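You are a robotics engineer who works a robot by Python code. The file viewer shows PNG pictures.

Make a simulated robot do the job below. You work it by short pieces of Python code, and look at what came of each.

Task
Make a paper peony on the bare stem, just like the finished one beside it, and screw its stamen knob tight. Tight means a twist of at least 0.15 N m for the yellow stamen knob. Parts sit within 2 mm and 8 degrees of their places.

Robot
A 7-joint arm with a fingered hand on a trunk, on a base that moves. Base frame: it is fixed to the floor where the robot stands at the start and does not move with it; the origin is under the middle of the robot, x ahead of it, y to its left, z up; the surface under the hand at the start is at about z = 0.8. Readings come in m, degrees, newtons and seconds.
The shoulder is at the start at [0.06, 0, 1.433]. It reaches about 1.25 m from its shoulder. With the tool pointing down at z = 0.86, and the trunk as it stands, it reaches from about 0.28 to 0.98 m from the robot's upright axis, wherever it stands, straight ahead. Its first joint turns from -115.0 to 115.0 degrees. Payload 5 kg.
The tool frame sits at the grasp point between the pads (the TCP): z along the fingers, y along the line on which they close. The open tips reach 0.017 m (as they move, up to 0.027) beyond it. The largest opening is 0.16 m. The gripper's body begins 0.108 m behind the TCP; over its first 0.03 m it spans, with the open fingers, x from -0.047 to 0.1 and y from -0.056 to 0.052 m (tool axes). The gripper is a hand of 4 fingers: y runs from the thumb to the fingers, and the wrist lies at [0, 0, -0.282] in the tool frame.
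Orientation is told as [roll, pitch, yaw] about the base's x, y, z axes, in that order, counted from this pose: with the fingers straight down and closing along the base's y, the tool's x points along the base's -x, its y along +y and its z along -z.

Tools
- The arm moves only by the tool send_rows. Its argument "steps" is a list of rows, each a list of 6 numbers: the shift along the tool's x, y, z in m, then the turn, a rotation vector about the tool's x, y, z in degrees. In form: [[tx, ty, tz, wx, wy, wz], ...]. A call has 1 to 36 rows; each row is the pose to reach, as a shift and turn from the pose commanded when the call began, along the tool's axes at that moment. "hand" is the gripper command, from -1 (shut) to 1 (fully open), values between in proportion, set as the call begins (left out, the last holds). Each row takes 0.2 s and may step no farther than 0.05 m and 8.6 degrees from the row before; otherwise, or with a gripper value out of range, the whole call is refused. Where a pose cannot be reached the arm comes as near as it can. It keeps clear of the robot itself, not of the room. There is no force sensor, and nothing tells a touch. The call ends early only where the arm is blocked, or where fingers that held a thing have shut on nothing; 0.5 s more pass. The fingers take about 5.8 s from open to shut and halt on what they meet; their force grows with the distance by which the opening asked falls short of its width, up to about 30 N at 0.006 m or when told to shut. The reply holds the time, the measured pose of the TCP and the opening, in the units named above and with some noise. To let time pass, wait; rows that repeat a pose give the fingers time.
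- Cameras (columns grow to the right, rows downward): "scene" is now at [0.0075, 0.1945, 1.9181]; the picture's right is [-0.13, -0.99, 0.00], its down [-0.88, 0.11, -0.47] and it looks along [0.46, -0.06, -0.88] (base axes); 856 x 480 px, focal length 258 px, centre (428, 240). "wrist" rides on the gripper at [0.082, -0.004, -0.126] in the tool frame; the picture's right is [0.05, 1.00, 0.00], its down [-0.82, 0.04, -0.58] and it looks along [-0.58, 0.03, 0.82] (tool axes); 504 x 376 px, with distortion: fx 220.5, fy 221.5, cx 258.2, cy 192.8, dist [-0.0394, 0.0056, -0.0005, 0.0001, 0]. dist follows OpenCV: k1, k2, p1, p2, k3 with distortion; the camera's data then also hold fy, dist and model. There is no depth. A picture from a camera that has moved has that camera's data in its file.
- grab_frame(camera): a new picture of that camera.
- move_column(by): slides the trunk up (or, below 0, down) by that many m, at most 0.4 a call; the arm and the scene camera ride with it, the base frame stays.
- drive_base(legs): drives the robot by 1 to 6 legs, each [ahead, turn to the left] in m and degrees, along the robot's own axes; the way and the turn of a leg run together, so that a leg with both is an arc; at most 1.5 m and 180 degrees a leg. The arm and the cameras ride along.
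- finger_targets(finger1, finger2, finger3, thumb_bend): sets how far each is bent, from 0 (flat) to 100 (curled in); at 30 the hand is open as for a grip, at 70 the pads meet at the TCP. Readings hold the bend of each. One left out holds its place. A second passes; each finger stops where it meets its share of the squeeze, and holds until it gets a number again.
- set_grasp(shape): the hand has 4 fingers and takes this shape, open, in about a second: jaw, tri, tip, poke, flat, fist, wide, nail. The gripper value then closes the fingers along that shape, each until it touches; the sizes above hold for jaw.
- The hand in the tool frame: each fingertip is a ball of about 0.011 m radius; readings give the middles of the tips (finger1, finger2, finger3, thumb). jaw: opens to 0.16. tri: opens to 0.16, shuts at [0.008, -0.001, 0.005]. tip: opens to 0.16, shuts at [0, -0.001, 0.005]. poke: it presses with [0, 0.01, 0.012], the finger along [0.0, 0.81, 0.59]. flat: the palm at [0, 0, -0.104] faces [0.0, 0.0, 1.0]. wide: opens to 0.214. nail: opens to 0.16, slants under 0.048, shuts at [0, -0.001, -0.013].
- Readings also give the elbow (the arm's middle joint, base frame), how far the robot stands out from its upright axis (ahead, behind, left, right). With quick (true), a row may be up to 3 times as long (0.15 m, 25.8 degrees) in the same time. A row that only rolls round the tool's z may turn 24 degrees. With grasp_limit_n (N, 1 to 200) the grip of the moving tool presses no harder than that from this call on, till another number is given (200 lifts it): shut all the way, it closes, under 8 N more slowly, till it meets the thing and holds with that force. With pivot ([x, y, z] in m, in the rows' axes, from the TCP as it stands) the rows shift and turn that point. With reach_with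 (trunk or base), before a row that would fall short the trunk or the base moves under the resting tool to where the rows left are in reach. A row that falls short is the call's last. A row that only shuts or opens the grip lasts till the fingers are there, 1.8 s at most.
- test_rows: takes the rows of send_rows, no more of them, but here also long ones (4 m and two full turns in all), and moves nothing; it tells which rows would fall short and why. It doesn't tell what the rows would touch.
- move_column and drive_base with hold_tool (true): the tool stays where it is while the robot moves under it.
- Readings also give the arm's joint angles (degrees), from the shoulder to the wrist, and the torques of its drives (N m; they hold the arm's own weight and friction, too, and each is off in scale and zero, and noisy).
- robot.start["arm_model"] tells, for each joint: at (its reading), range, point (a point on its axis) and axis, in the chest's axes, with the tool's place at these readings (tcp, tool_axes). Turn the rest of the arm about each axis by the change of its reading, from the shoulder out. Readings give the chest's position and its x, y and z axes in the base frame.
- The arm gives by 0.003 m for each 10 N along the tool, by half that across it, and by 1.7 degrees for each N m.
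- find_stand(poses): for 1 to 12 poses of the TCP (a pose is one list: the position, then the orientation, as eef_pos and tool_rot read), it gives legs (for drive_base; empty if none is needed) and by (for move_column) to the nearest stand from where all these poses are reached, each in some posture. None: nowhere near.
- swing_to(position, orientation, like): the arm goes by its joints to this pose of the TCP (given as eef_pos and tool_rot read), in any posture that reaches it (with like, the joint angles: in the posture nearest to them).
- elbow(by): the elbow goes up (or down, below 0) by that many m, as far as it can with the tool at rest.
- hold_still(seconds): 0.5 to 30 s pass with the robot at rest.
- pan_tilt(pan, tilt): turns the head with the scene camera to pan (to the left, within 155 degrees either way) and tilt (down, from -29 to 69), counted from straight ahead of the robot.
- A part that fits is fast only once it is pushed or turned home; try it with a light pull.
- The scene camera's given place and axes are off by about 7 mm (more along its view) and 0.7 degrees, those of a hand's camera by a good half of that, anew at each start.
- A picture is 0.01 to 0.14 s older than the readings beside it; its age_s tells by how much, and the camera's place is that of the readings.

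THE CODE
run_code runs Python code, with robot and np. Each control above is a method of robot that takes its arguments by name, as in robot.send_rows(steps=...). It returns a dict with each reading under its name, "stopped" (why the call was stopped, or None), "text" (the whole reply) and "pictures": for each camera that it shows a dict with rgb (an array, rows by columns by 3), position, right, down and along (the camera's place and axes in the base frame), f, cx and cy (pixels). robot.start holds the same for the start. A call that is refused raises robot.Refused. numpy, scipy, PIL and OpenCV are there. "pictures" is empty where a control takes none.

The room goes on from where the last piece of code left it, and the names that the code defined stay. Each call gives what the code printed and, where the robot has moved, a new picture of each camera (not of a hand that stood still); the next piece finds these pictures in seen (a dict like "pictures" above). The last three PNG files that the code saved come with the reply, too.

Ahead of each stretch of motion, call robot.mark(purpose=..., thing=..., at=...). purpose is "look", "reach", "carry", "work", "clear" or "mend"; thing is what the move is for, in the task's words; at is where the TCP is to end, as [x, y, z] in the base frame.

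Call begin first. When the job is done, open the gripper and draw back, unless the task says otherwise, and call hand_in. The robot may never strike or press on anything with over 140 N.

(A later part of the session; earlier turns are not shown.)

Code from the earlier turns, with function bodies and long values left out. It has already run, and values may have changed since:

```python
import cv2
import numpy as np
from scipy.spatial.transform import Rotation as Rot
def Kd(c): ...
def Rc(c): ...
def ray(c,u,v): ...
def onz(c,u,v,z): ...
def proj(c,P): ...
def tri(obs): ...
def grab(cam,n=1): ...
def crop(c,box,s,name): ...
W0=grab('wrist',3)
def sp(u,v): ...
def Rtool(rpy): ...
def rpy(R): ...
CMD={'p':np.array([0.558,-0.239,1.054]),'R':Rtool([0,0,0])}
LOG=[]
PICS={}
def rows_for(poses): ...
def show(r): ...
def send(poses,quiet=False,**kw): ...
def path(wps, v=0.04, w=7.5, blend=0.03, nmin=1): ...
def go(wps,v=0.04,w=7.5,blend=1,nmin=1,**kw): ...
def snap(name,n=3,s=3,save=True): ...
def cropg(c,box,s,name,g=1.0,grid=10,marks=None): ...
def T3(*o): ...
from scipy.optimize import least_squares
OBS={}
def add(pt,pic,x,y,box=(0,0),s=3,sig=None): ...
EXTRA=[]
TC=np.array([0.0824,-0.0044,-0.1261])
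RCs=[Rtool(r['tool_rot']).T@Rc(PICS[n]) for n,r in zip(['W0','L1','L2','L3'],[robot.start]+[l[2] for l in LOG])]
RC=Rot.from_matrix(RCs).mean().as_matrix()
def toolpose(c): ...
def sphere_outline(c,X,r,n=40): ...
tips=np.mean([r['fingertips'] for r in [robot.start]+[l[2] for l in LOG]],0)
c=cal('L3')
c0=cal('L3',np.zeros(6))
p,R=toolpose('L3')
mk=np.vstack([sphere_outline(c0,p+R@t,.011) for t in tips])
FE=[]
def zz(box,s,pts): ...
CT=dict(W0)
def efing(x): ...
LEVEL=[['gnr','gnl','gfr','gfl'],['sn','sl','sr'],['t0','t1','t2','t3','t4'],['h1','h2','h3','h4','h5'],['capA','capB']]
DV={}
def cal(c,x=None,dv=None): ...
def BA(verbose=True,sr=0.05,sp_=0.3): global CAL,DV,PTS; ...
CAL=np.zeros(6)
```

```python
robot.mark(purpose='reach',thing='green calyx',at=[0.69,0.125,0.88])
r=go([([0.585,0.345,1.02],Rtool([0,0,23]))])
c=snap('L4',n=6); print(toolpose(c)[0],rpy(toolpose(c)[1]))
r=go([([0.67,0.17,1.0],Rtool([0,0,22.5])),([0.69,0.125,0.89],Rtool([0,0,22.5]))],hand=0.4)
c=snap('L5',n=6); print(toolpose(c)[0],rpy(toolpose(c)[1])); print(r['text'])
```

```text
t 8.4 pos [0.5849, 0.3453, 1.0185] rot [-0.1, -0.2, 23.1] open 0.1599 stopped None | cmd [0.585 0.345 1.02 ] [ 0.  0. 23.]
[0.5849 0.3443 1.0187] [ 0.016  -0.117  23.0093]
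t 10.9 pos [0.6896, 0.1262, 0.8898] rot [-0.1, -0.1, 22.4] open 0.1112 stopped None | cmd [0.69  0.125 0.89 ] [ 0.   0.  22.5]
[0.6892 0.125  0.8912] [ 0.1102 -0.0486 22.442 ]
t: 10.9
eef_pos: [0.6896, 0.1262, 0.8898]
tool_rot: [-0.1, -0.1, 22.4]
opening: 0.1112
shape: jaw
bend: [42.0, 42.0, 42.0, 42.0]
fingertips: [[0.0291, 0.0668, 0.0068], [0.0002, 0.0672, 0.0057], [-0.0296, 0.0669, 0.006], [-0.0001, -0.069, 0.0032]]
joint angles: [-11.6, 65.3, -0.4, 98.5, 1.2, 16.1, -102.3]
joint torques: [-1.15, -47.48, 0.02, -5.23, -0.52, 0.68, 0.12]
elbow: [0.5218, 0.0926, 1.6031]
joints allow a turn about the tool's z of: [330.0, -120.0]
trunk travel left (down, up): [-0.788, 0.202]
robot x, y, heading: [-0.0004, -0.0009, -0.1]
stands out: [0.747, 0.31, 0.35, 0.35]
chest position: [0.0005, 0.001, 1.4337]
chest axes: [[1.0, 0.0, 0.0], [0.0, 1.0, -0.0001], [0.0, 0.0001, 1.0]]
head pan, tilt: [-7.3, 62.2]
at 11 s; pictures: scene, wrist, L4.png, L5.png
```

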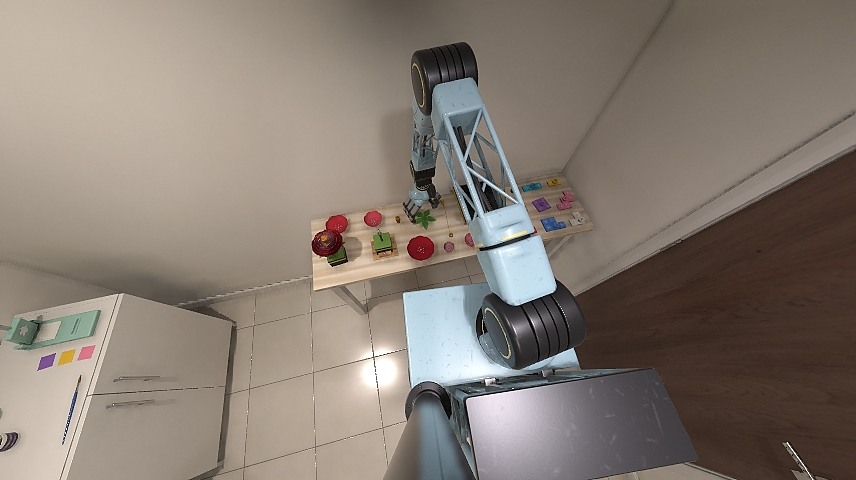

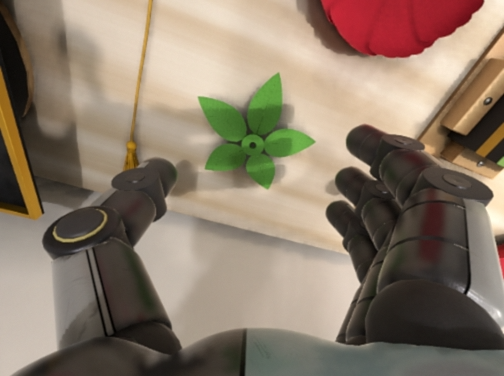

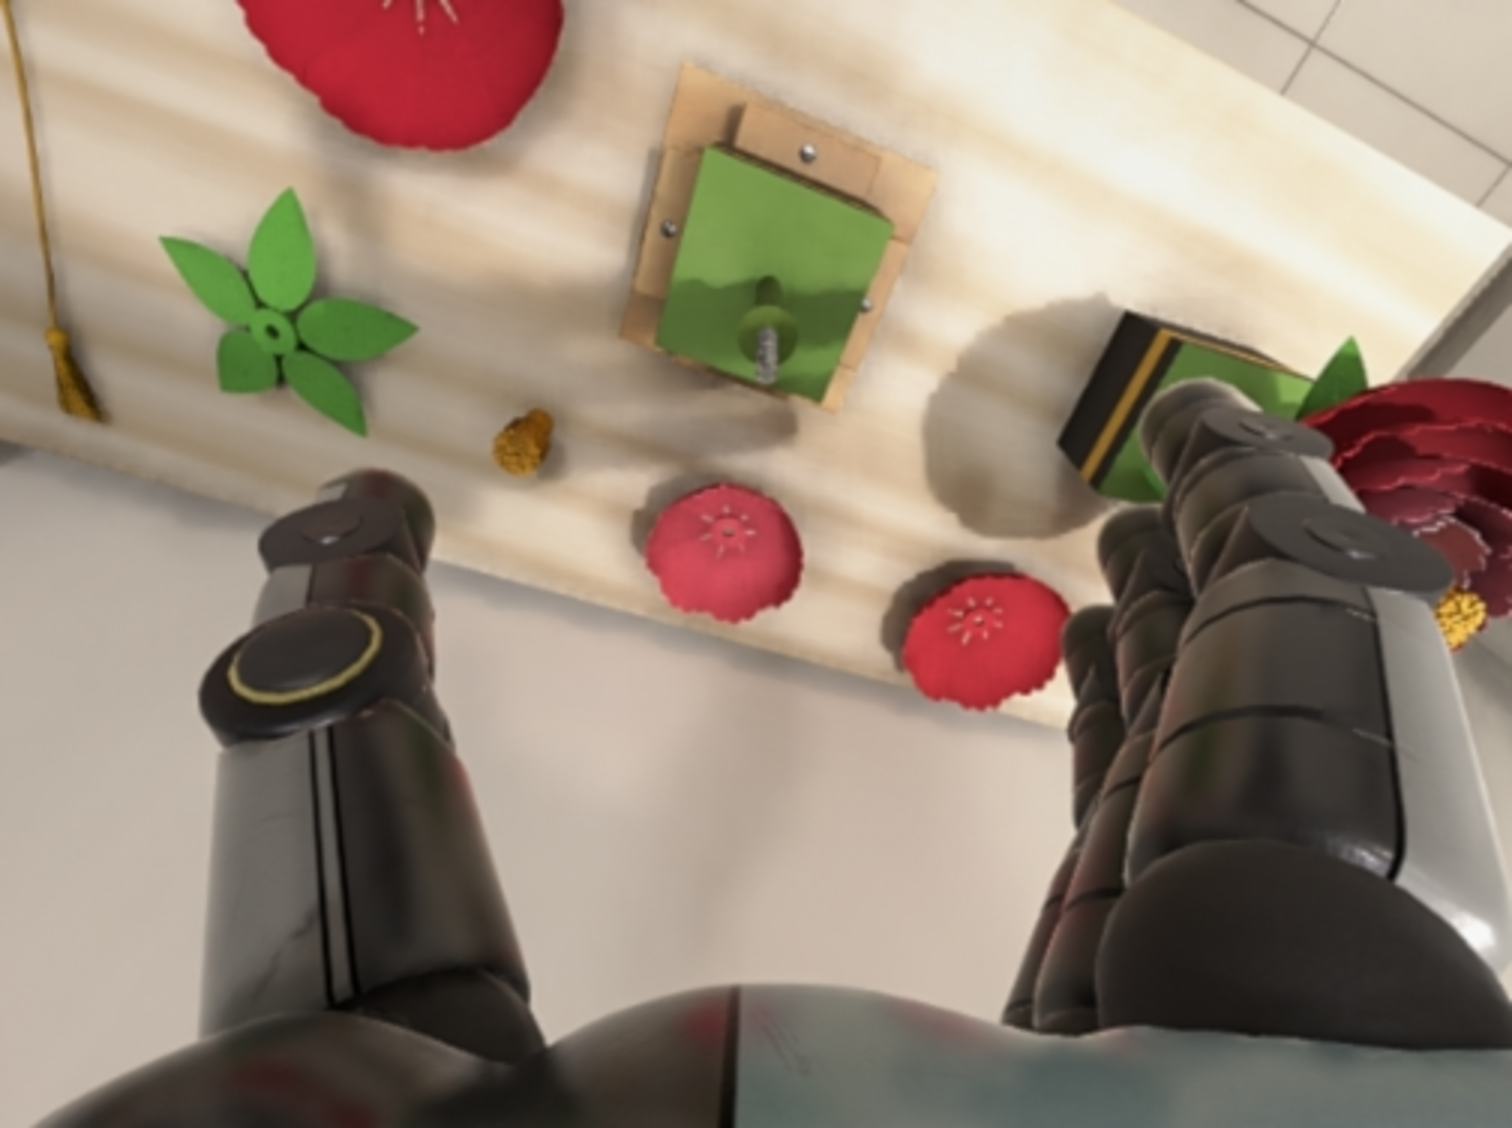

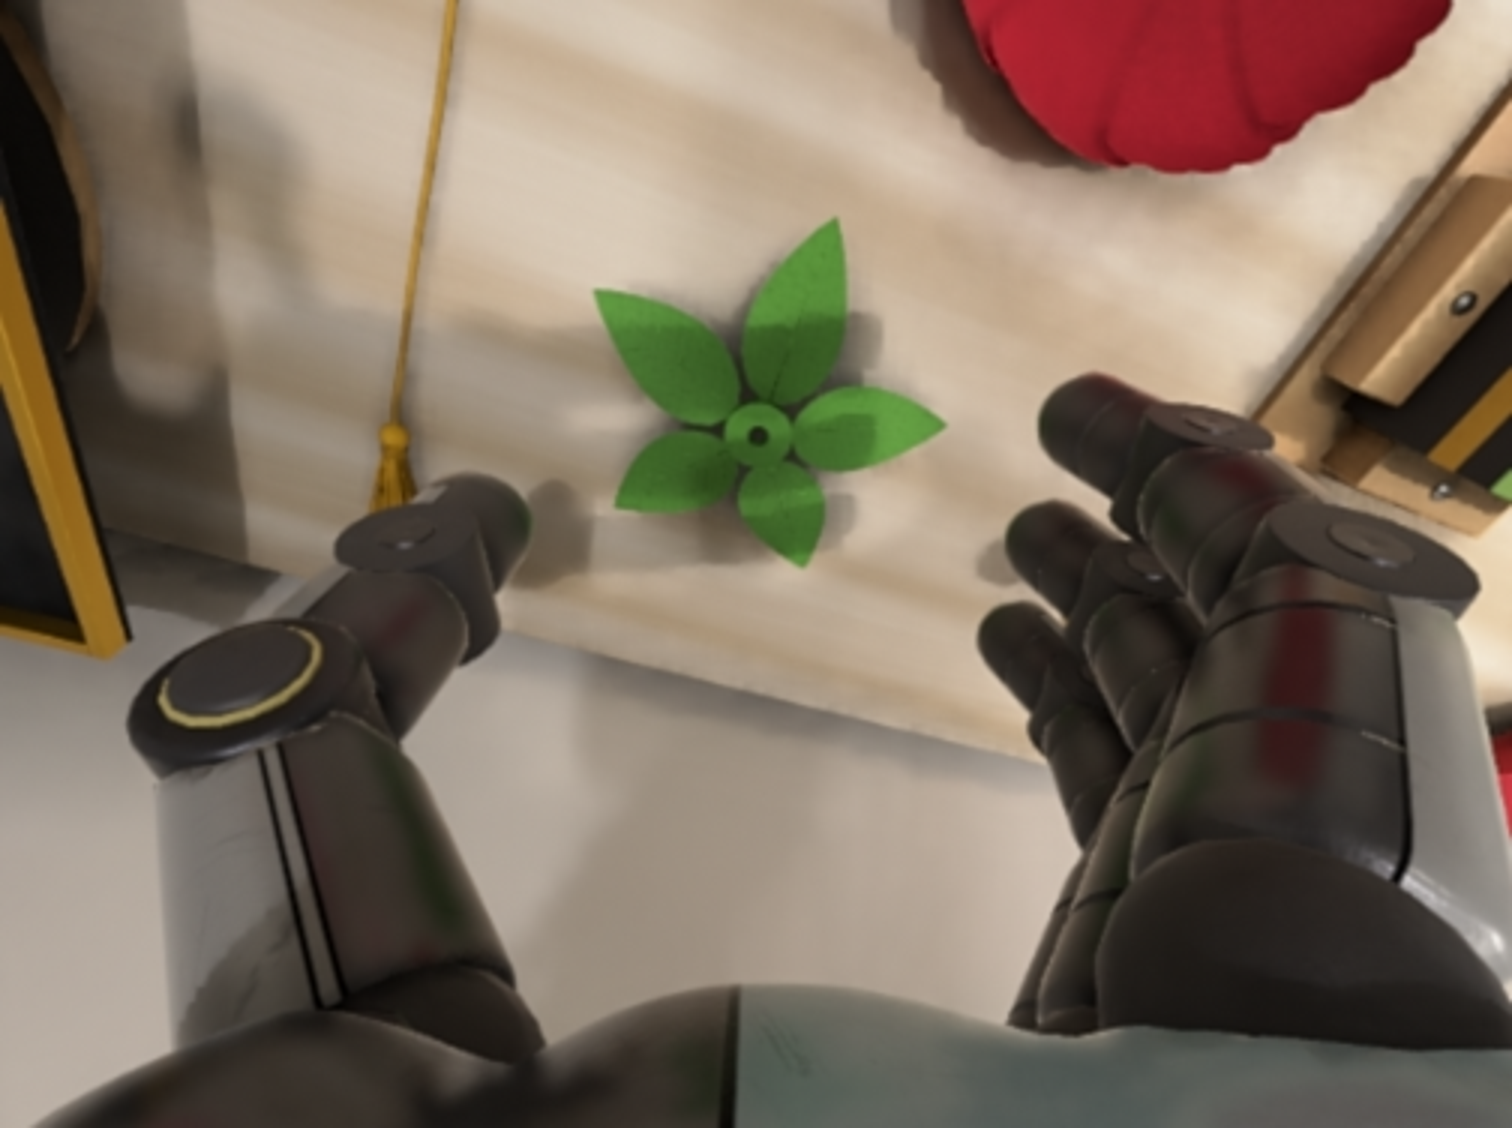

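```python
cropg(PICS['L5'],(190,65,325,195),9,'a.png',g=.8);
cropg(PICS['L4'],(45,55,190,165),9,'b.png',g=.8);
cropg(PICS['L4'],(205,30,310,140),10,'c.png',g=.8);
```

```text
at 11 s; pictures: a.png, b.png, c.png
```

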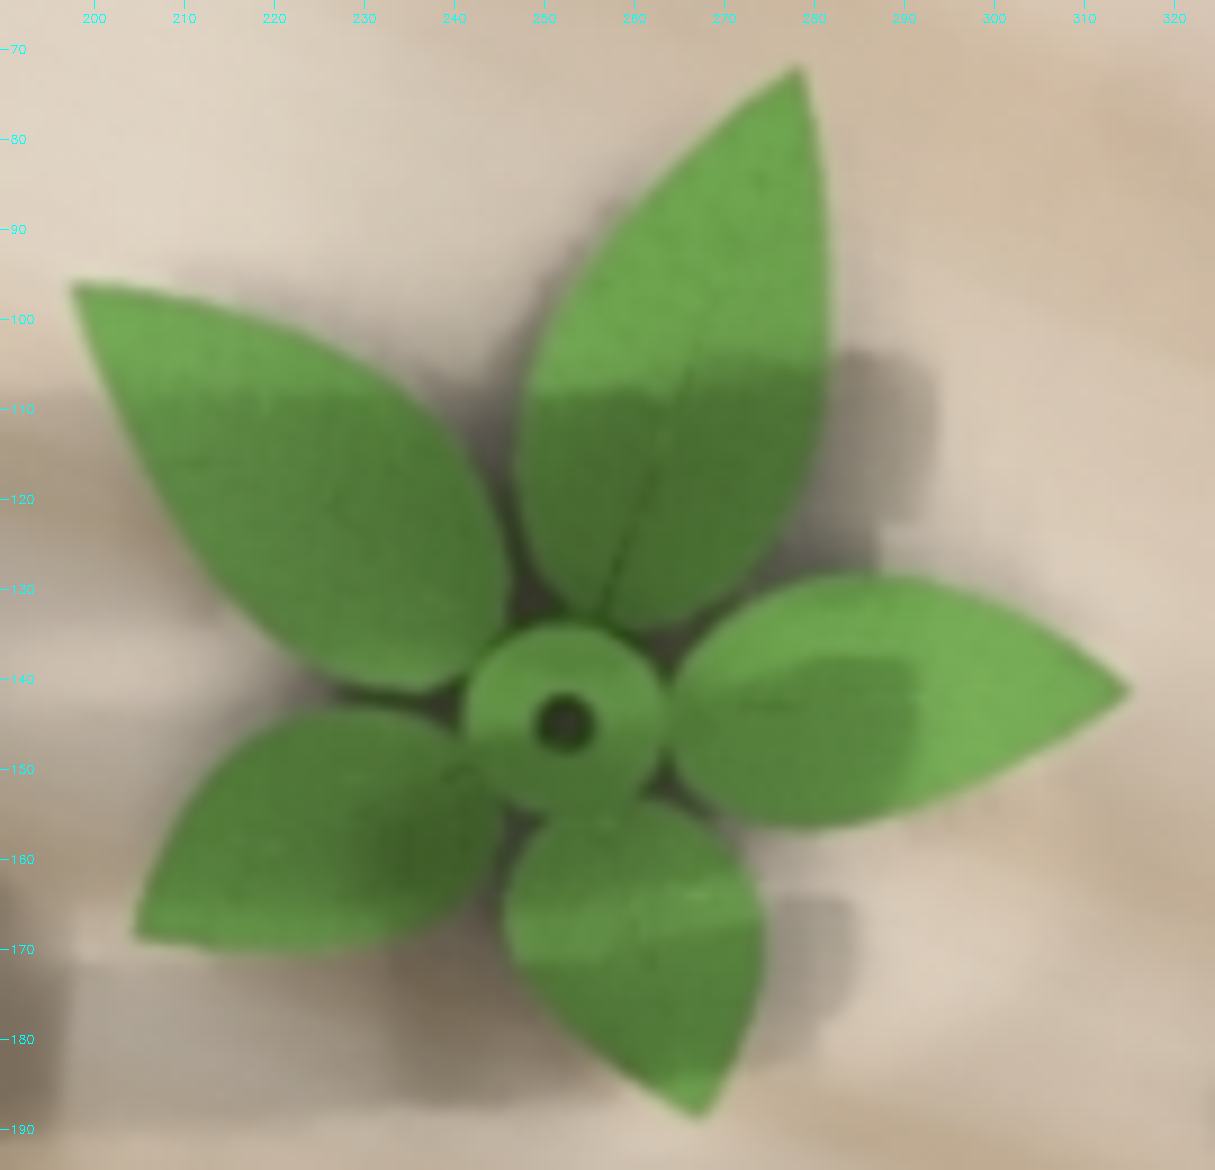

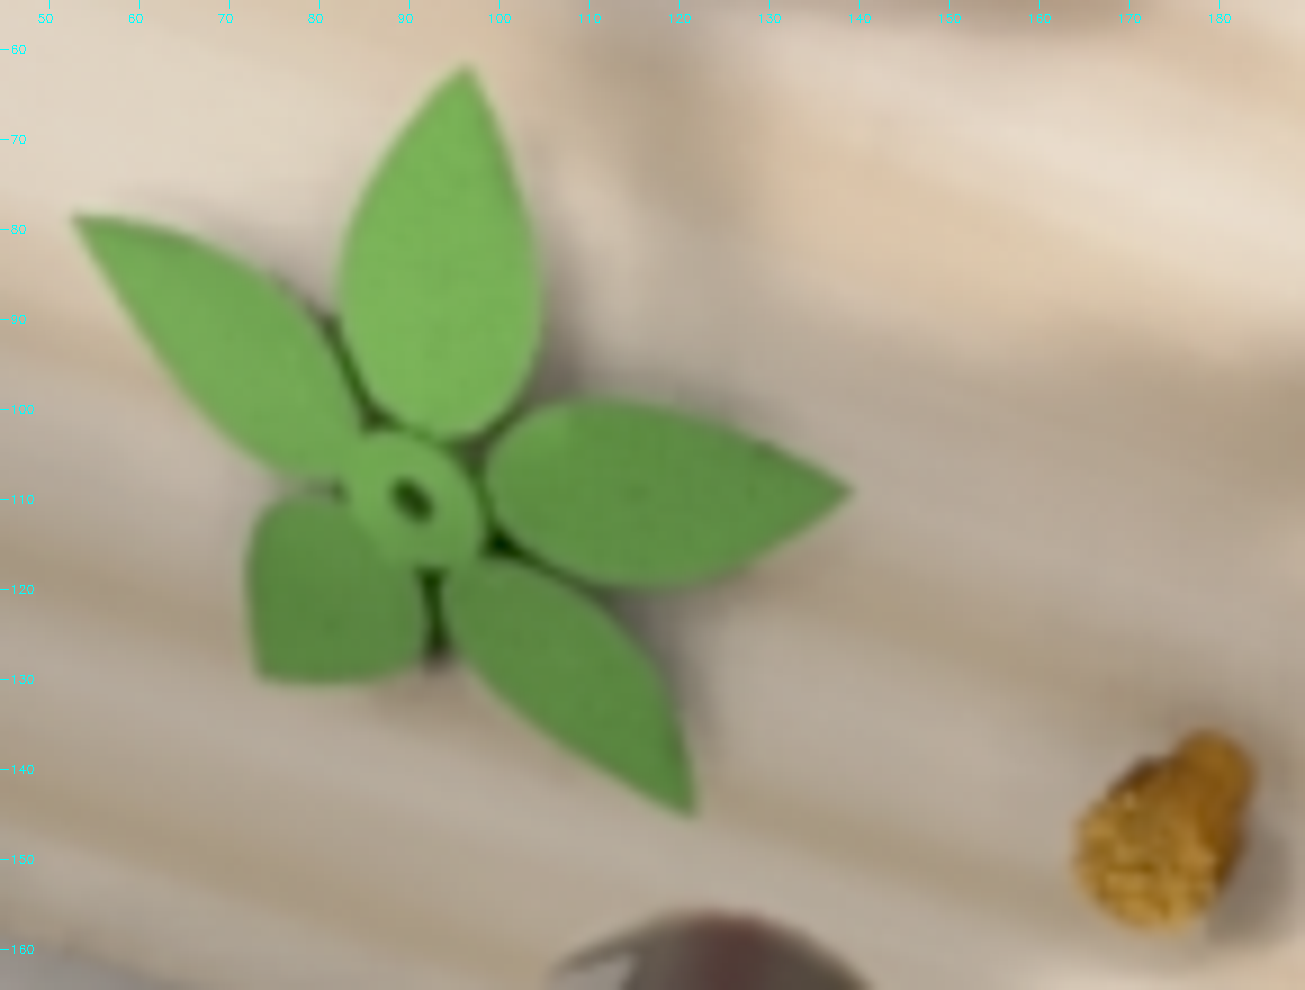

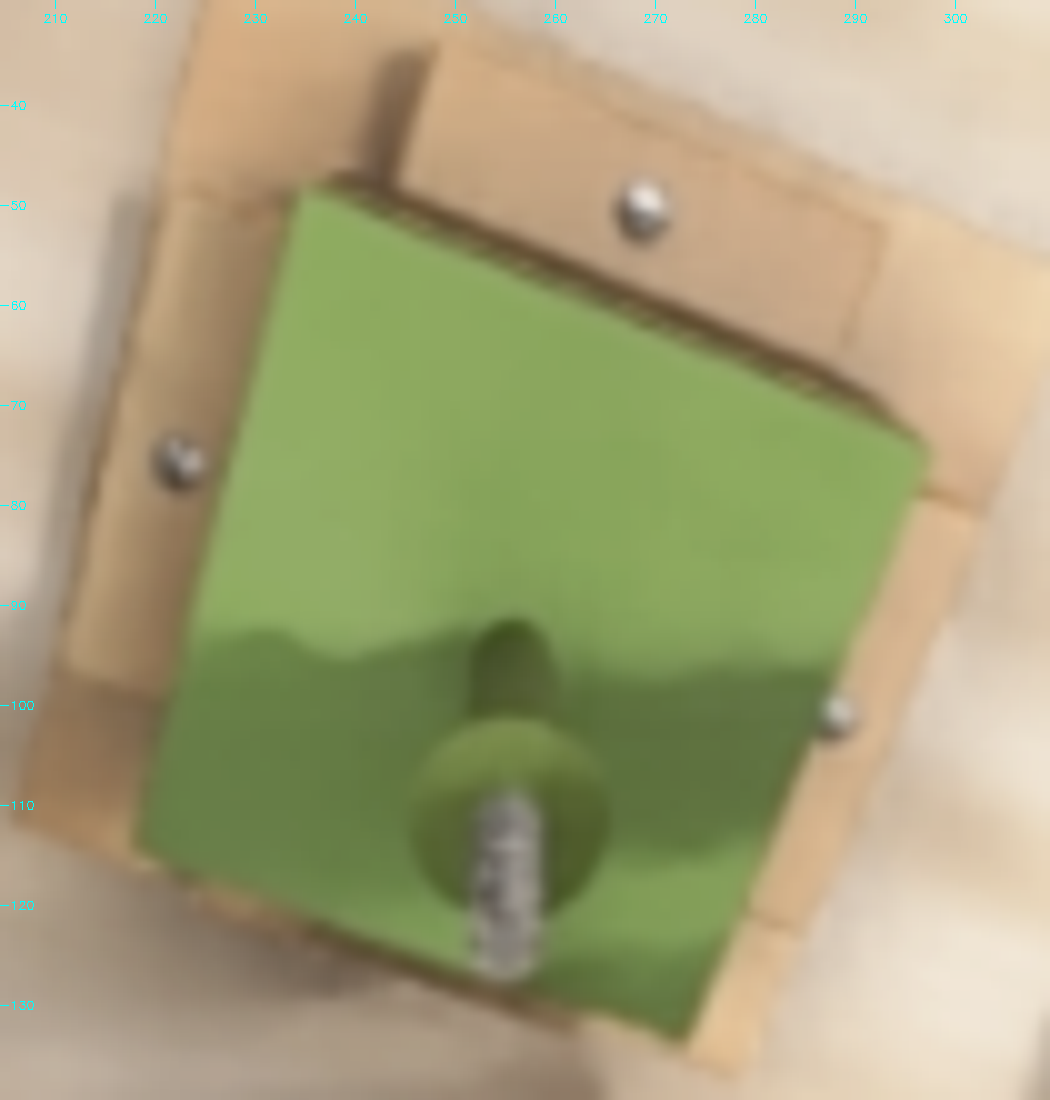

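```python
for k,q in dict(t0=(800,63),t1=(1136,689),t2=(701,1122),t3=(132,938),t4=(68,284),hc=(566,723)).items(): add(k,'L5',*q,(190,65),9)
for k,q in dict(t0=(468,62),t1=(857,490),t2=(696,820),t3=(258,680),t4=(68,214),hc=(412,499)).items(): add(k,'L4',*q,(45,55),9)
for k,q in dict(t0=(461,96),t1=(838,364),t2=(662,729),t3=(251,738),t4=(85,383),hc=(461,537)).items(): add(k,'L1',*q,(225,85),10)
for k,q in dict(gnr=(300,184),gnl=(935,448),gfr=(132,845),gfl=(685,1047),sn=(642,210),sr=(180,463),sl=(835,717),collar=(510,820),pin=(505,948)).items(): add(k,'L4',*q,(205,30),10)
add('h3','L4',728,532);add('sr','L5',1464,302);add('mleaf','L4',1353,336);add('h2','L4',978,620);add('h2','L1',1502,452,sig=1.5)
add('tas','L5',394,436);add('tas','L4',56,339);add('tas','L1',627,479)
add('ktop','L4',1148,860,(45,55),9,.7);add('ktop','L1',1262,648,(225,85),10,.7);add('ktop','L3',365,770,(15,40),10,.7);add('ktop','L2',92,1115,(200,40),8,.7)
add('mk','L3',583,865,(205,68),8,1);add('mk','L4',1455,618,sig=2)
BA()
```

```text
CAL [-0.1531 -0.2031  0.4077  1.3835  0.5469 -0.1854] sd [0.1006 0.0671 0.0538 0.408  0.3962 0.6364] cost 64.18055828861985 n 131
{'L1': array([ 0.0614,  0.0133,  0.0061,  0.1546, -0.2631, -0.3179]), 'L2': array([-0.0234, -0.0159, -0.0041, -0.0175,  0.0094,  0.1313]), 'L3': array([-0.0038,  0.0453, -0.017 ,  0.043 ,  0.0665,  0.1043]), 'L4': array([-0.0115, -0.0094,  0.0172, -0.1884,  0.1311, -0.3242]), 'L5': array([ 0.0194,  0.0044, -0.0164,  0.059 , -0.1914,  0.1092]), 'W0': array([-0.0357, -0.0423,  0.0304, -0.0529,  0.2251,  0.1799])}
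fing [-0.5762 -0.0255  0.1078 -0.151  -0.2968 -0.3913  0.1775  0.1488 -0.234
  0.0946  0.2806 -0.0463 -0.5569  0.6799  0.5206 -0.18   -0.5234]
gnr [0.5304 0.2905 0.8648] {'L2': [-0.5, -0.3], 'L1': [0.1, -0.0], 'L3': [0.1, -0.0], 'L4': [0.1, 0.4]}
gnl [0.5227 0.3653 0.8647] {'L2': [0.6, 0.1], 'L3': [-0.3, -0.1], 'L4': [-0.1, 0.0]}
gfr [0.6049 0.2977 0.8649] {'L2': [0.2, -0.2], 'L1': [-0.0, -0.4], 'L4': [-0.2, 0.4]}
gfl [0.5976 0.3727 0.8648] {'L2': [0.1, -0.0], 'L1': [-0.1, 0.1], 'L3': [-0.1, -0.0], 'L4': [0.3, -0.1]}
sn [0.5173 0.3268 0.8255] {'L2': [0.1, -0.1], 'L1': [0.0, 0.1], 'L3': [-0.1, -0.0], 'L4': [0.0, 0.0]}
sl [0.5592 0.3781 0.8255] {'L2': [0.0, 0.1], 'L3': [-0.0, -0.0], 'L4': [0.0, -0.0]}
sr [0.5685 0.285  0.8256] {'L2': [0.1, -0.0], 'L1': [0.2, -0.1], 'L4': [-0.1, 0.0], 'L5': [-0.3, -0.1]}
collar [0.5638 0.3316 0.9345] {'L2': [0.0, 0.1], 'L3': [0.2, 0.3], 'L4': [-0.2, 0.1]}
pin [0.5639 0.3317 0.9695] {'L2': [0.2, 2.8], 'L3': [-0.1, -0.0], 'L4': [-0.1, -0.4]}
h1 [0.524  0.1583 0.8036] {'L1': [0.4, -0.1], 'L2': [-0.4, -0.1], 'W0': [-0.1, 0.5]}
ring [0.5822 0.0023 0.8062] {'L1': [0.1, -0.1], 'L2': [-0.0, 0.0], 'W0': [-0.0, 0.2]}
h3 [0.7109 0.3729 0.8036] {'L2': [-0.0, 0.8], 'L3': [0.1, -0.2], 'L4': [0.1, -0.4]}
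h5 [0.5121 0.0255 0.8038] {'L2': [0.3, -0.2], 'W0': [-0.3, -0.1]}
h4 [ 0.5327 -0.0871  0.8036] {'L1': [-0.2, -0.1], 'W0': [0.2, 0.3]}
mleaf [0.4784 0.5145 0.9211] {'L2': [-4.3, -0.2], 'L3': [0.3, 0.2], 'L4': [3.4, 0.2]}
t0 [0.6293 0.1176 0.7995] {'L1': [0.2, 0.1], 'L2': [-0.5, -0.2], 'L5': [0.0, 0.0], 'L4': [-0.0, -0.0]}
t1 [0.6698 0.1832 0.7996] {'L1': [-0.0, 0.1], 'L2': [0.3, 0.3], 'L3': [0.1, -0.4], 'L5': [0.0, 0.0], 'L4': [-0.1, -0.1]}
t2 [0.745  0.1642 0.7997] {'L1': [-0.3, 0.1], 'L2': [0.5, 0.7], 'L3': [0.5, 0.8], 'L5': [0.2, -0.4], 'L4': [-0.2, -0.1]}
capA [ 0.5997 -0.0604  0.8642] {'W0': [0.5, 0.3], 'L1': [-0.4, 0.0]}
capB [ 0.8306 -0.0398  0.8645] {'W0': [-0.9, -1.1], 'L1': [0.7, 0.3]}
lab1 [ 0.6564 -0.2067  0.8717] {'W0': [-0.0, 0.1], 'L1': [0.0, -0.1]}
lab2 [ 0.6496 -0.1357  0.8714] {'W0': [-0.0, 0.3], 'L1': [0.0, -0.3]}
t3 [0.7507 0.0871 0.7996] {'L5': [-0.1, 0.0], 'L4': [0.1, -0.1], 'L1': [-0.0, 0.0]}
t4 [0.6792 0.0583 0.7996] {'L5': [0.0, 0.0], 'L4': [-0.0, -0.0], 'L1': [0.0, -0.0]}
hc [0.6946 0.1221 0.817 ] {'L5': [-0.0, -0.1], 'L4': [-0.1, 0.2], 'L1': [0.0, -0.1]}
h2 [0.7027 0.5502 0.8037] {'L4': [0.1, 0.0], 'L1': [-0.7, -0.2]}
tas [0.7523 0.0096 0.8052] {'L5': [0.0, 0.3], 'L4': [0.1, -0.5], 'L1': [-0.2, 0.1]}
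ktop [0.6935 0.2517 0.8394] {'L4': [-0.3, 0.3], 'L1': [0.2, -0.7], 'L3': [0.5, -0.1], 'L2': [-0.6, 0.6]}
mk [0.5336 0.5452 0.9988] {'L3': [0.1, -0.7], 'L4': [-0.2, 3.3]}
at 11 s; pictures: none, as the robot has not moved
```

```python
del OBS['mleaf']['L2']; BA(False); print(PTS['mleaf'],PTS['mk'])
from scipy.spatial import cKDTree
def contour(c,box,score,th,up=6,outer=True):
    a=c['rgb'][box[1]:box[3],box[0]:box[2]].astype(np.float32)
    a=cv2.resize(a,None,fx=up,fy=up,interpolation=cv2.INTER_CUBIC)
    m=(score(a)>th).astype(np.uint8)
    cs,_=cv2.findContours(m,cv2.RETR_EXTERNAL,cv2.CHAIN_APPROX_NONE)
    q=max(cs,key=cv2.contourArea)[:,0].astype(float)
    ok=(q[:,0]>1)&(q[:,1]>1)&(q[:,0]<m.shape[1]-2)&(q[:,1]<m.shape[0]-2)
    return (q[ok]+.5)/up-.5+box[:2]
green=lambda a:(a[...,1]-a[...,0])/(a[...,1]+a[...,0]+20)
cons={'L5':contour(PICS['L5'],(190,65,325,195),green,.06)[::8],'L4':contour(PICS['L4'],(45,55,150,150),green,.06)[::8],'L1':contour(PICS['L1'],(225,85,315,170),green,.06)[::8]}
C0=np.mean([PTS['t%d'%i] for i in range(5)],0); angs=[np.degrees(np.arctan2(*(PTS['t%d'%i]-C0)[[1,0]])) for i in range(5)]; print(C0,angs)
rk=np.array([12,16,22,30,40,50,58,66.])/1000
from scipy.interpolate import CubicSpline
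def calyx_pts(x,C=C0,a0=None):
    r=np.linspace(.012,.066,150); w=CubicSpline(rk,np.r_[x[:7],0]/1000)(r); z=np.polyval(x[7:10],r/.066)/1000; out=[]
    for a in np.radians(angs):
        for s in (1,-1): out.append(np.c_[C[0]+r*np.cos(a)-s*w*np.sin(a),C[1]+r*np.sin(a)+s*w*np.cos(a),.8+z])
    return np.vstack(out)
def f(x):
    P=calyx_pts(x); return np.concatenate([cKDTree(proj(cal(n),P)).query(q)[0] for n,q in cons.items()]+[(x[:2]-[5,10])*.3])
s=least_squares(f,[5,10,13,14,13,9,5,0,-20,20],loss='soft_l1',diff_step=1e-3); print(s.x,np.mean(abs(s.fun))); print(np.polyval(s.x[7:10],rk/.066)); CX=s.x
c=cal('L5'); 
def z5(x,y): return 190+x/9-.5,65+y/9-.5
print('hub dia',np.linalg.norm(onz(c,*z5(462,720),.818)-onz(c,*z5(672,720),.818)),'hole',np.linalg.norm(onz(c,*z5(532,723),.818)-onz(c,*z5(600,723),.818)))
c=cal('L4'); print('pin dia',np.linalg.norm(onz(c,251.6,124,.969)-onz(c,258.6,124,.969)))
# ball contacts
P=calyx_pts(CX); Rg=Rtool([0,0,22.2]); Q=(P-np.r_[C0[:2],.8])@Rg; Q[:,2]*=-1
for nm,x,r,sg in (('f1',.03,.011,1),('thumb',0,.013,-1)):
    for cl in (0,.001,.002):
        for y in np.arange(.08,0,-.0002):
            cc=np.array([x,sg*y,r+cl]); d=np.linalg.norm(Q-cc,axis=1)
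            if d.min()<r: print(nm,cl,round(y,4),Q[d.argmin()],(Q[d.argmin()]-cc)/r); break
```

```text
CAL [-0.1496 -0.2066  0.4095  1.3431  0.5888 -0.1822] sd [0.1007 0.0671 0.0538 0.41   0.3968 0.6405] cost 38.85928747397723 n 129
[0.4793 0.5148 0.9165] [0.5339 0.5453 0.9985]
[0.6949 0.122  0.7996] [np.float64(-176.05320090385123), np.float64(112.2067397750947), np.float64(40.022704713688185), np.float64(-32.018485946495076), np.float64(-103.75866141804764)]
[  4.9571  10.8912  14.4065  15.4765  13.824    9.8649   5.2195   3.4889
 -20.7239  16.7718] 0.22837288747080872
[13.1192 11.9529 10.2515  8.0727  5.4934  3.0743  1.2543 -0.4632]
hub dia 0.022473733260760093 hole 0.007283218457272084
pin dia 0.0056435675930030125
f1 0 0.0352 [0.0298 0.0254 0.0064] [-0.0149 -0.8935 -0.4151]
f1 0.001 0.0348 [0.0298 0.0254 0.0064] [-0.0149 -0.8572 -0.506 ]
f1 0.002 0.0342 [0.0295 0.0253 0.0065] [-0.0482 -0.8067 -0.5885]
thumb 0 0.045 [-0.0072 -0.036   0.0072] [-0.551   0.6933 -0.4475]
thumb 0.001 0.0444 [-0.0069 -0.0357  0.0073] [-0.532   0.6678 -0.5172]
thumb 0.002 0.0434 [-0.0064 -0.0352  0.0075] [-0.4947  0.6328 -0.5795]
at 11 s; pictures: none, as the robot has not moved
```

```python
Rg=Rtool([0,0,22.1])
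robot.mark(purpose='reach',thing='green calyx',at=[0.695,0.122,0.818])
r=robot.finger_targets(finger1=52,finger2=30,finger3=52,thumb_bend=48); print(r['t'],r['bend'],r['fingertips'])
r=go([([0.6952,0.122,0.8185],Rg)],v=0.02,grasp_limit_n=5)
c=snap('G0',n=4); print(toolpose(c)[0],rpy(toolpose(c)[1])); print(r['bend'],r['fingertips'],r['joint torques'])
```

```text
12.1 [52.0, 34.0, 52.0, 48.0] [[0.0292, 0.047, 0.0067], [0.0, 0.0826, 0.0084], [-0.0302, 0.047, 0.0071], [0.0001, -0.0573, 0.0037]]
t 13.8 pos [0.6952, 0.1236, 0.8196] rot [0.0, 0.1, 22.0] open 0.0931 stopped None | cmd [0.6952 0.122  0.8185] [ 0.   0.  22.1]
[0.6951 0.1232 0.8196] [ 0.083   0.0653 21.9566]
[52.0, 30.0, 52.0, 47.0] [[0.0292, 0.047, 0.0067], [0.0006, 0.0891, 0.0061], [-0.0302, 0.047, 0.0071], [0.0001, -0.0573, 0.0037]] [0.28, -48.81, 1.06, -4.79, -0.56, 0.62, 0.25]
at 14 s; pictures: scene, wrist, G0.png
```

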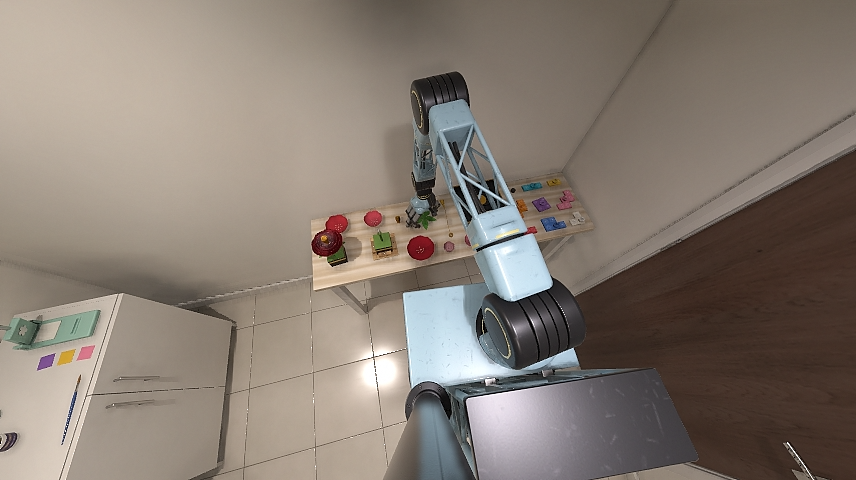

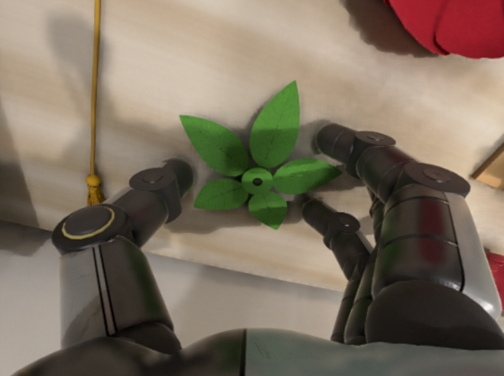

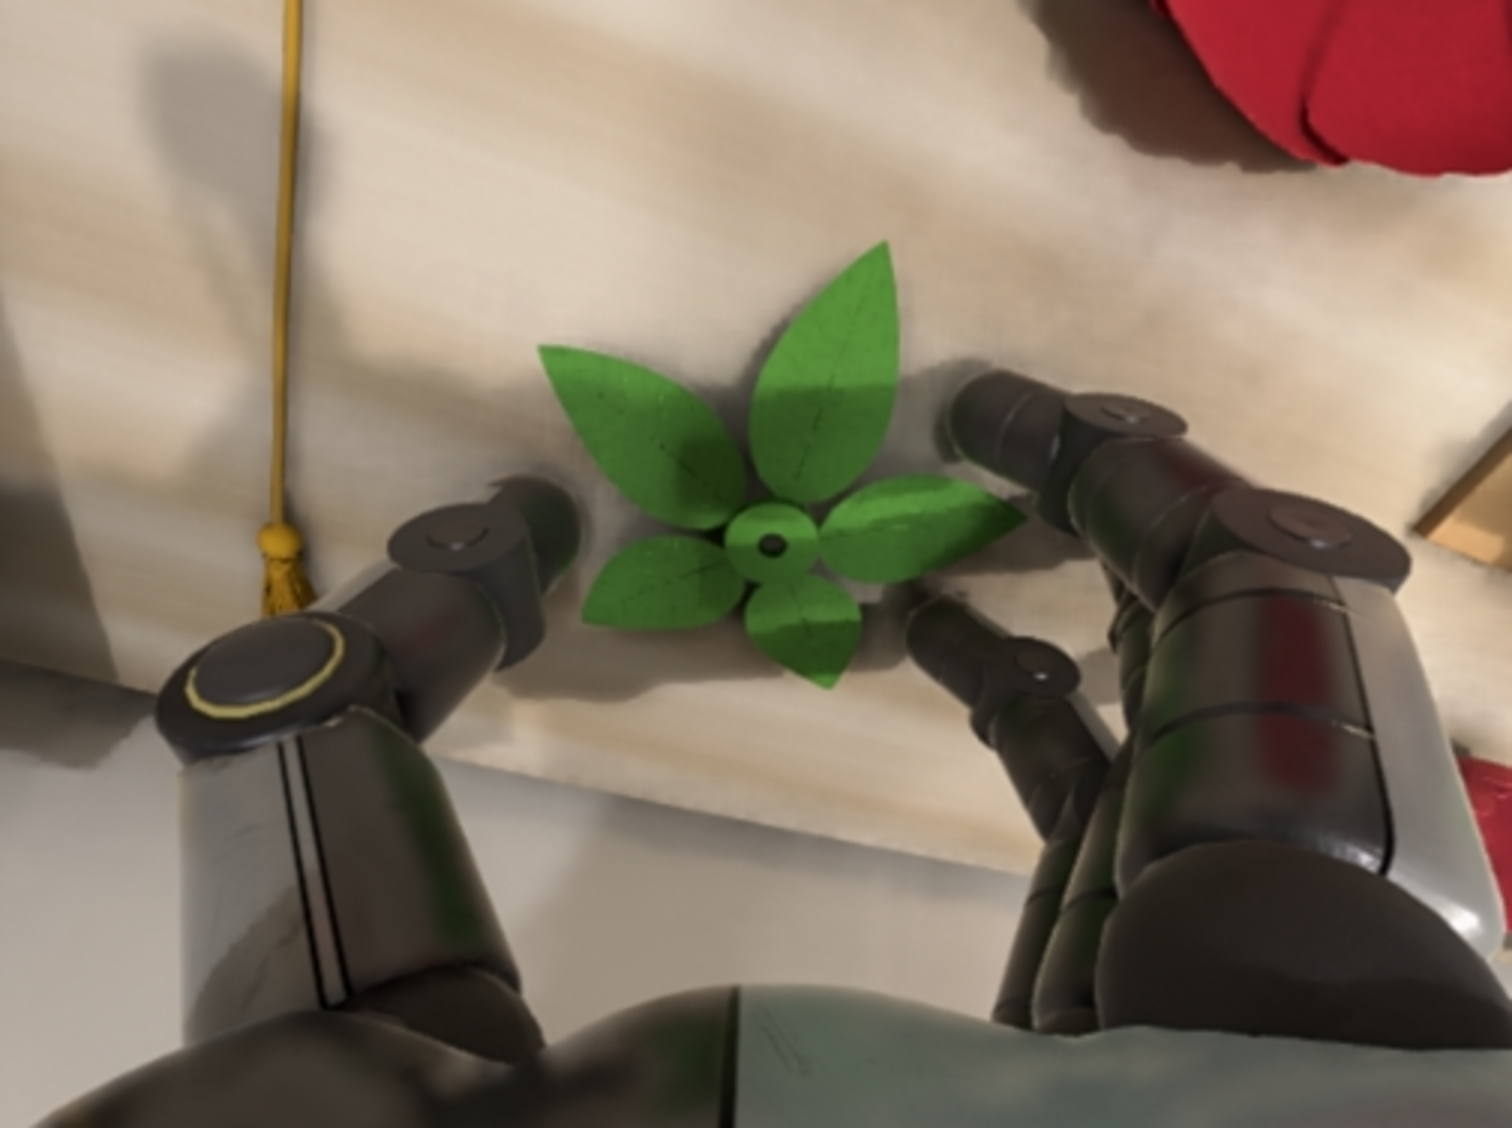

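```python
def fit_tip(n,k):
    pass
for k,q in dict(t0=(887,238),t1=(1028,520),t2=(831,690),t3=(581,623),t4=(537,345),hc=(772,544),tas=(281,541)).items(): add(k,'G0',*q)
BA(False); print(DV['G0'],DV['L5'],PTS['hc'],[PTS['t%d'%i] for i in range(5)],PTS['pin'],PTS['collar'])
p,R=toolpose('G0'); print(R.T@(PTS['hc']-p))
cropg(PICS['G0'],(227,155,287,210),16,'a.png',g=.7);
```

```text
CAL [-0.2104 -0.1735  0.407   1.2673  0.3846 -0.2436] sd [0.0881 0.0624 0.0522 0.3981 0.3716 0.6381] cost 44.372572308849 n 143
[ 0.0292 -0.0242 -0.0053 -0.2574 -0.3078 -0.1287] [-0.0022  0.0194 -0.0113  0.1976 -0.0328  0.2304] [0.6949 0.1224 0.8169] [array([0.6294, 0.1179, 0.7998]), array([0.6702, 0.1834, 0.7998]), array([0.7451, 0.1646, 0.8   ]), array([0.7509, 0.0876, 0.7999]), array([0.6793, 0.0587, 0.7998])] [0.5639 0.3317 0.9695] [0.5639 0.3317 0.9346]
[ 0.0005 -0.0007  0.0027]
at 14 s; pictures: a.png
```

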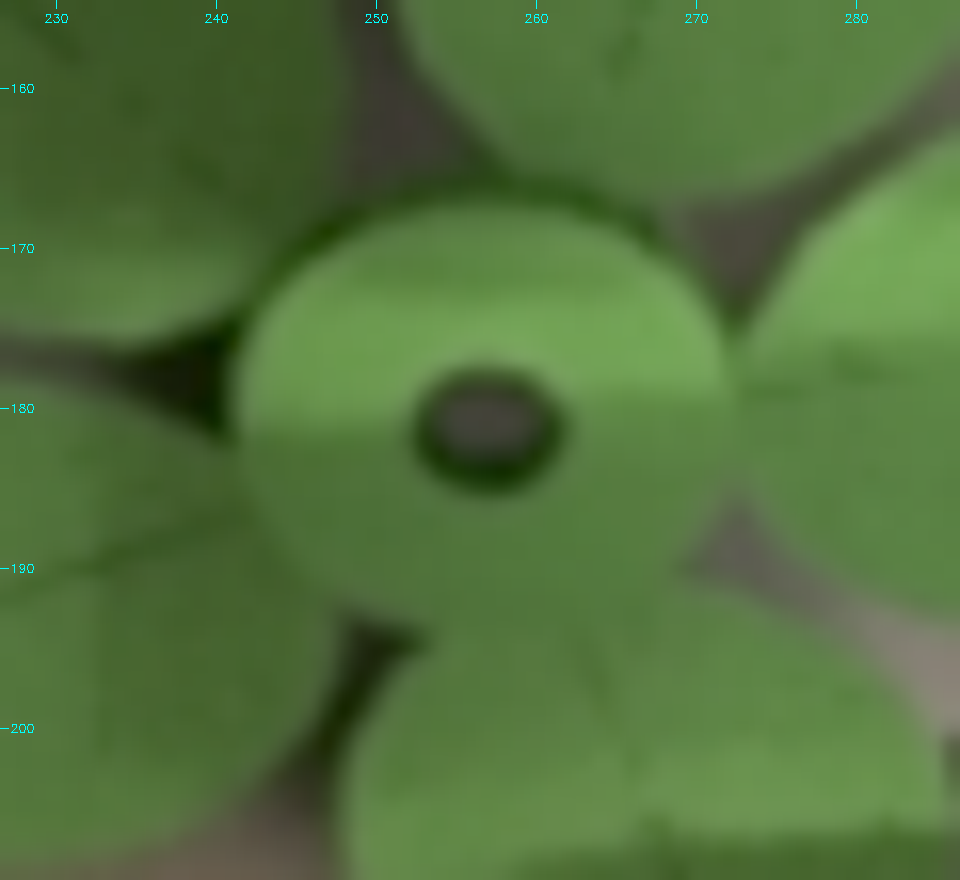

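```python
r=send([(CMD['p']+[0,-0.0005,-0.0015],Rg)])
r=robot.finger_targets(finger1=64,finger3=64,thumb_bend=60); print(r['text'])
c=snap('G1',n=4); print(toolpose(c)[0],rpy(toolpose(c)[1]))
```

```text
t 14.0 pos [0.6951, 0.1234, 0.8194] rot [0.0, 0.1, 22.0] open 0.0931 stopped None | cmd [0.6952 0.1215 0.817 ] [ 0.   0.  22.1]
t: 15.2
eef_pos: [0.6942, 0.1223, 0.8197]
tool_rot: [0.4, 0.0, 21.9]
opening: 0.0785
shape: fingers
bend: [52.0, 30.0, 52.0, 55.0]
fingertips: [[0.03, 0.0459, 0.0069], [0.0006, 0.0891, 0.0061], [-0.0307, 0.0469, 0.0078], [0.0006, -0.0426, 0.0039]]
joint angles: [-11.0, 73.1, -0.3, 92.4, 2.7, 14.6, -103.7]
joint torques: [1.05, -45.45, 0.47, -5.04, -0.42, 0.75, 0.13]
elbow: [0.5422, 0.0957, 1.5352]
trunk travel left (down, up): [-0.788, 0.202]
robot x, y, heading: [-0.0004, -0.0009, -0.1]
stands out: [0.752, 0.31, 0.35, 0.35]
chest position: [-0.0004, -0.0017, 1.4321]
chest axes: [[1.0, 0.0, 0.0001], [0.0, 1.0, -0.0001], [-0.0001, 0.0001, 1.0]]
head pan, tilt: [-7.3, 62.2]
[0.6944 0.1222 0.818 ] [ 0.4417  0.178  21.991 ]
at 15 s; pictures: scene, wrist, G1.png
```

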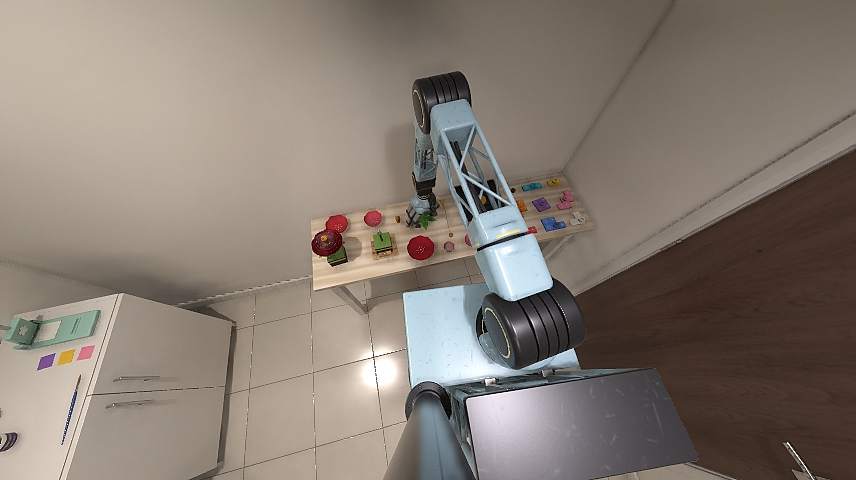

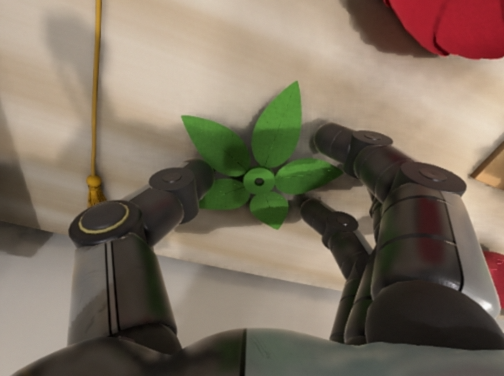

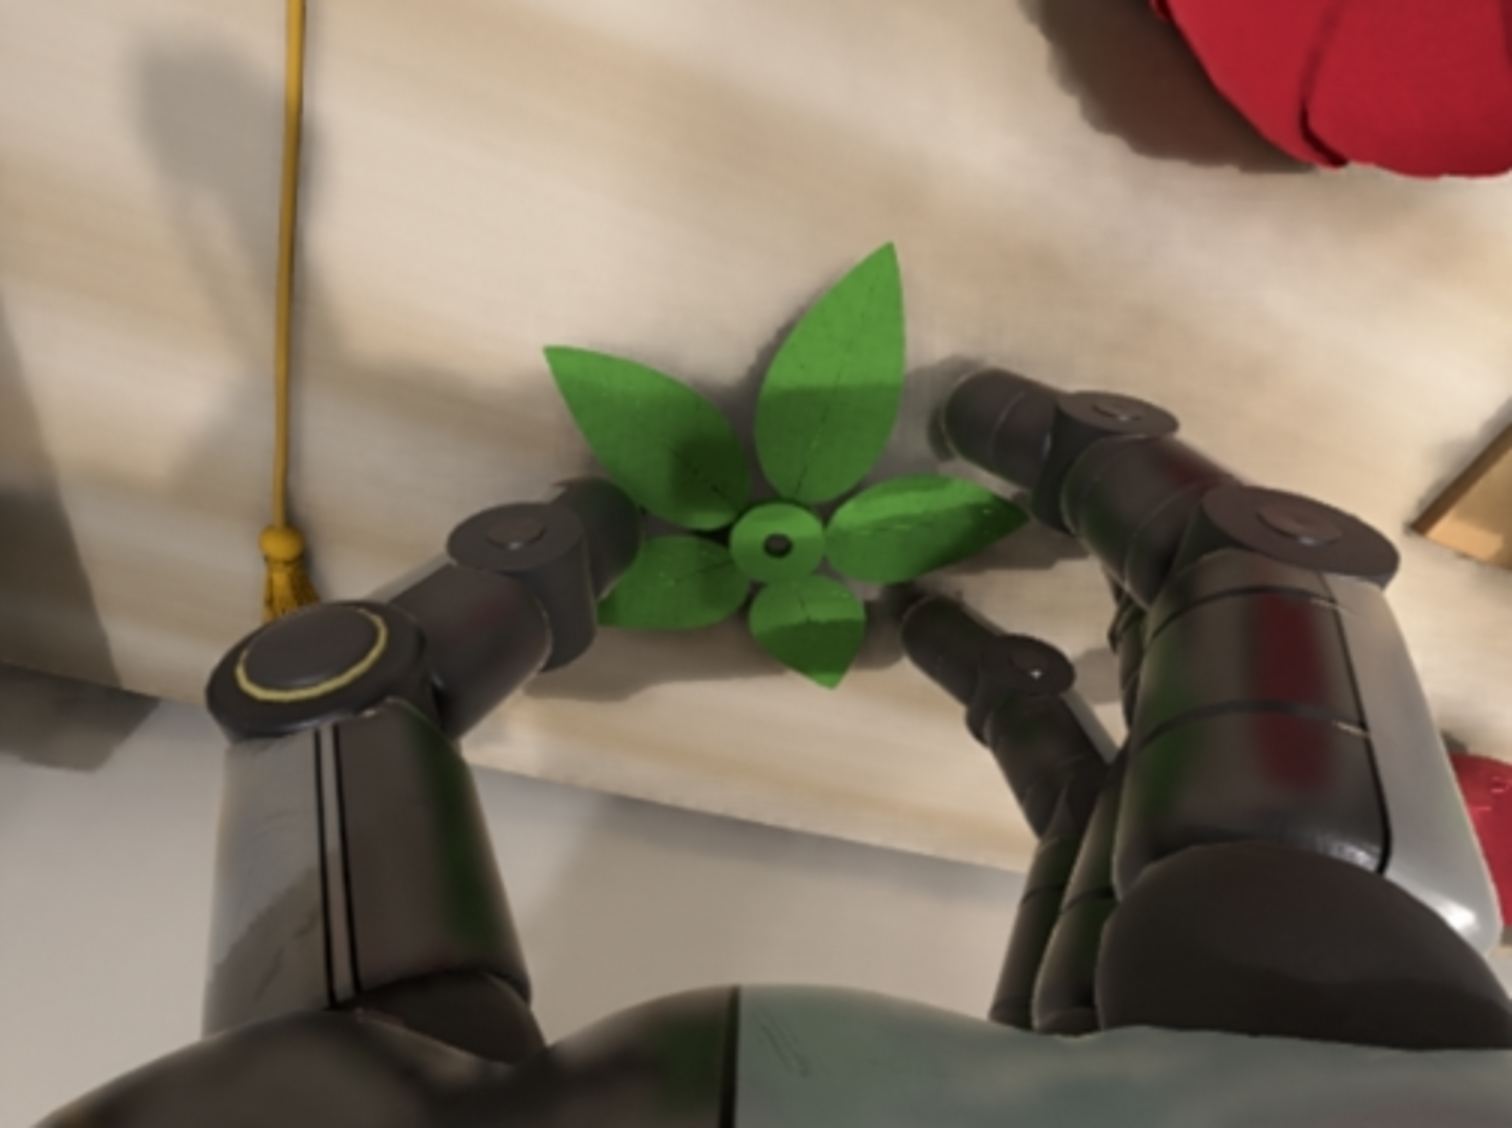

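```python
r=send([(CMD['p']+[0,0,0.0013],Rg)]*3); print(r['bend'],r['fingertips'],r['joint torques'])
r=robot.finger_targets(finger1=64,finger3=64,thumb_bend=58); print(r['t'],r['bend'],r['fingertips'],r['joint torques'])
c=snap('G1',n=4); print(toolpose(c)[0],rpy(toolpose(c)[1]))
```

```text
t 16.3 pos [0.6942, 0.1225, 0.8198] rot [0.3, 0.0, 22.0] open 0.0723 stopped None | cmd [0.6952 0.1215 0.8183] [ 0.   0.  22.1]
[52.0, 30.0, 52.0, 58.0] [[0.03, 0.0459, 0.0069], [0.0006, 0.0891, 0.0061], [-0.0307, 0.0469, 0.0078], [0.0, -0.0358, 0.0041]] [-0.53, -47.04, 0.37, -5.68, -0.54, 0.56, 0.32]
17.4 [53.0, 30.0, 53.0, 57.0] [[0.0305, 0.044, 0.0075], [0.0006, 0.0891, 0.0061], [-0.0298, 0.0448, 0.0072], [0.0, -0.0378, 0.0041]] [0.32, -46.33, -0.81, -4.68, -0.66, 0.54, 0.18]
[0.6961 0.1223 0.8191] [ 0.3948  0.0502 22.0318]
at 17 s; pictures: scene, wrist, G1.png
```

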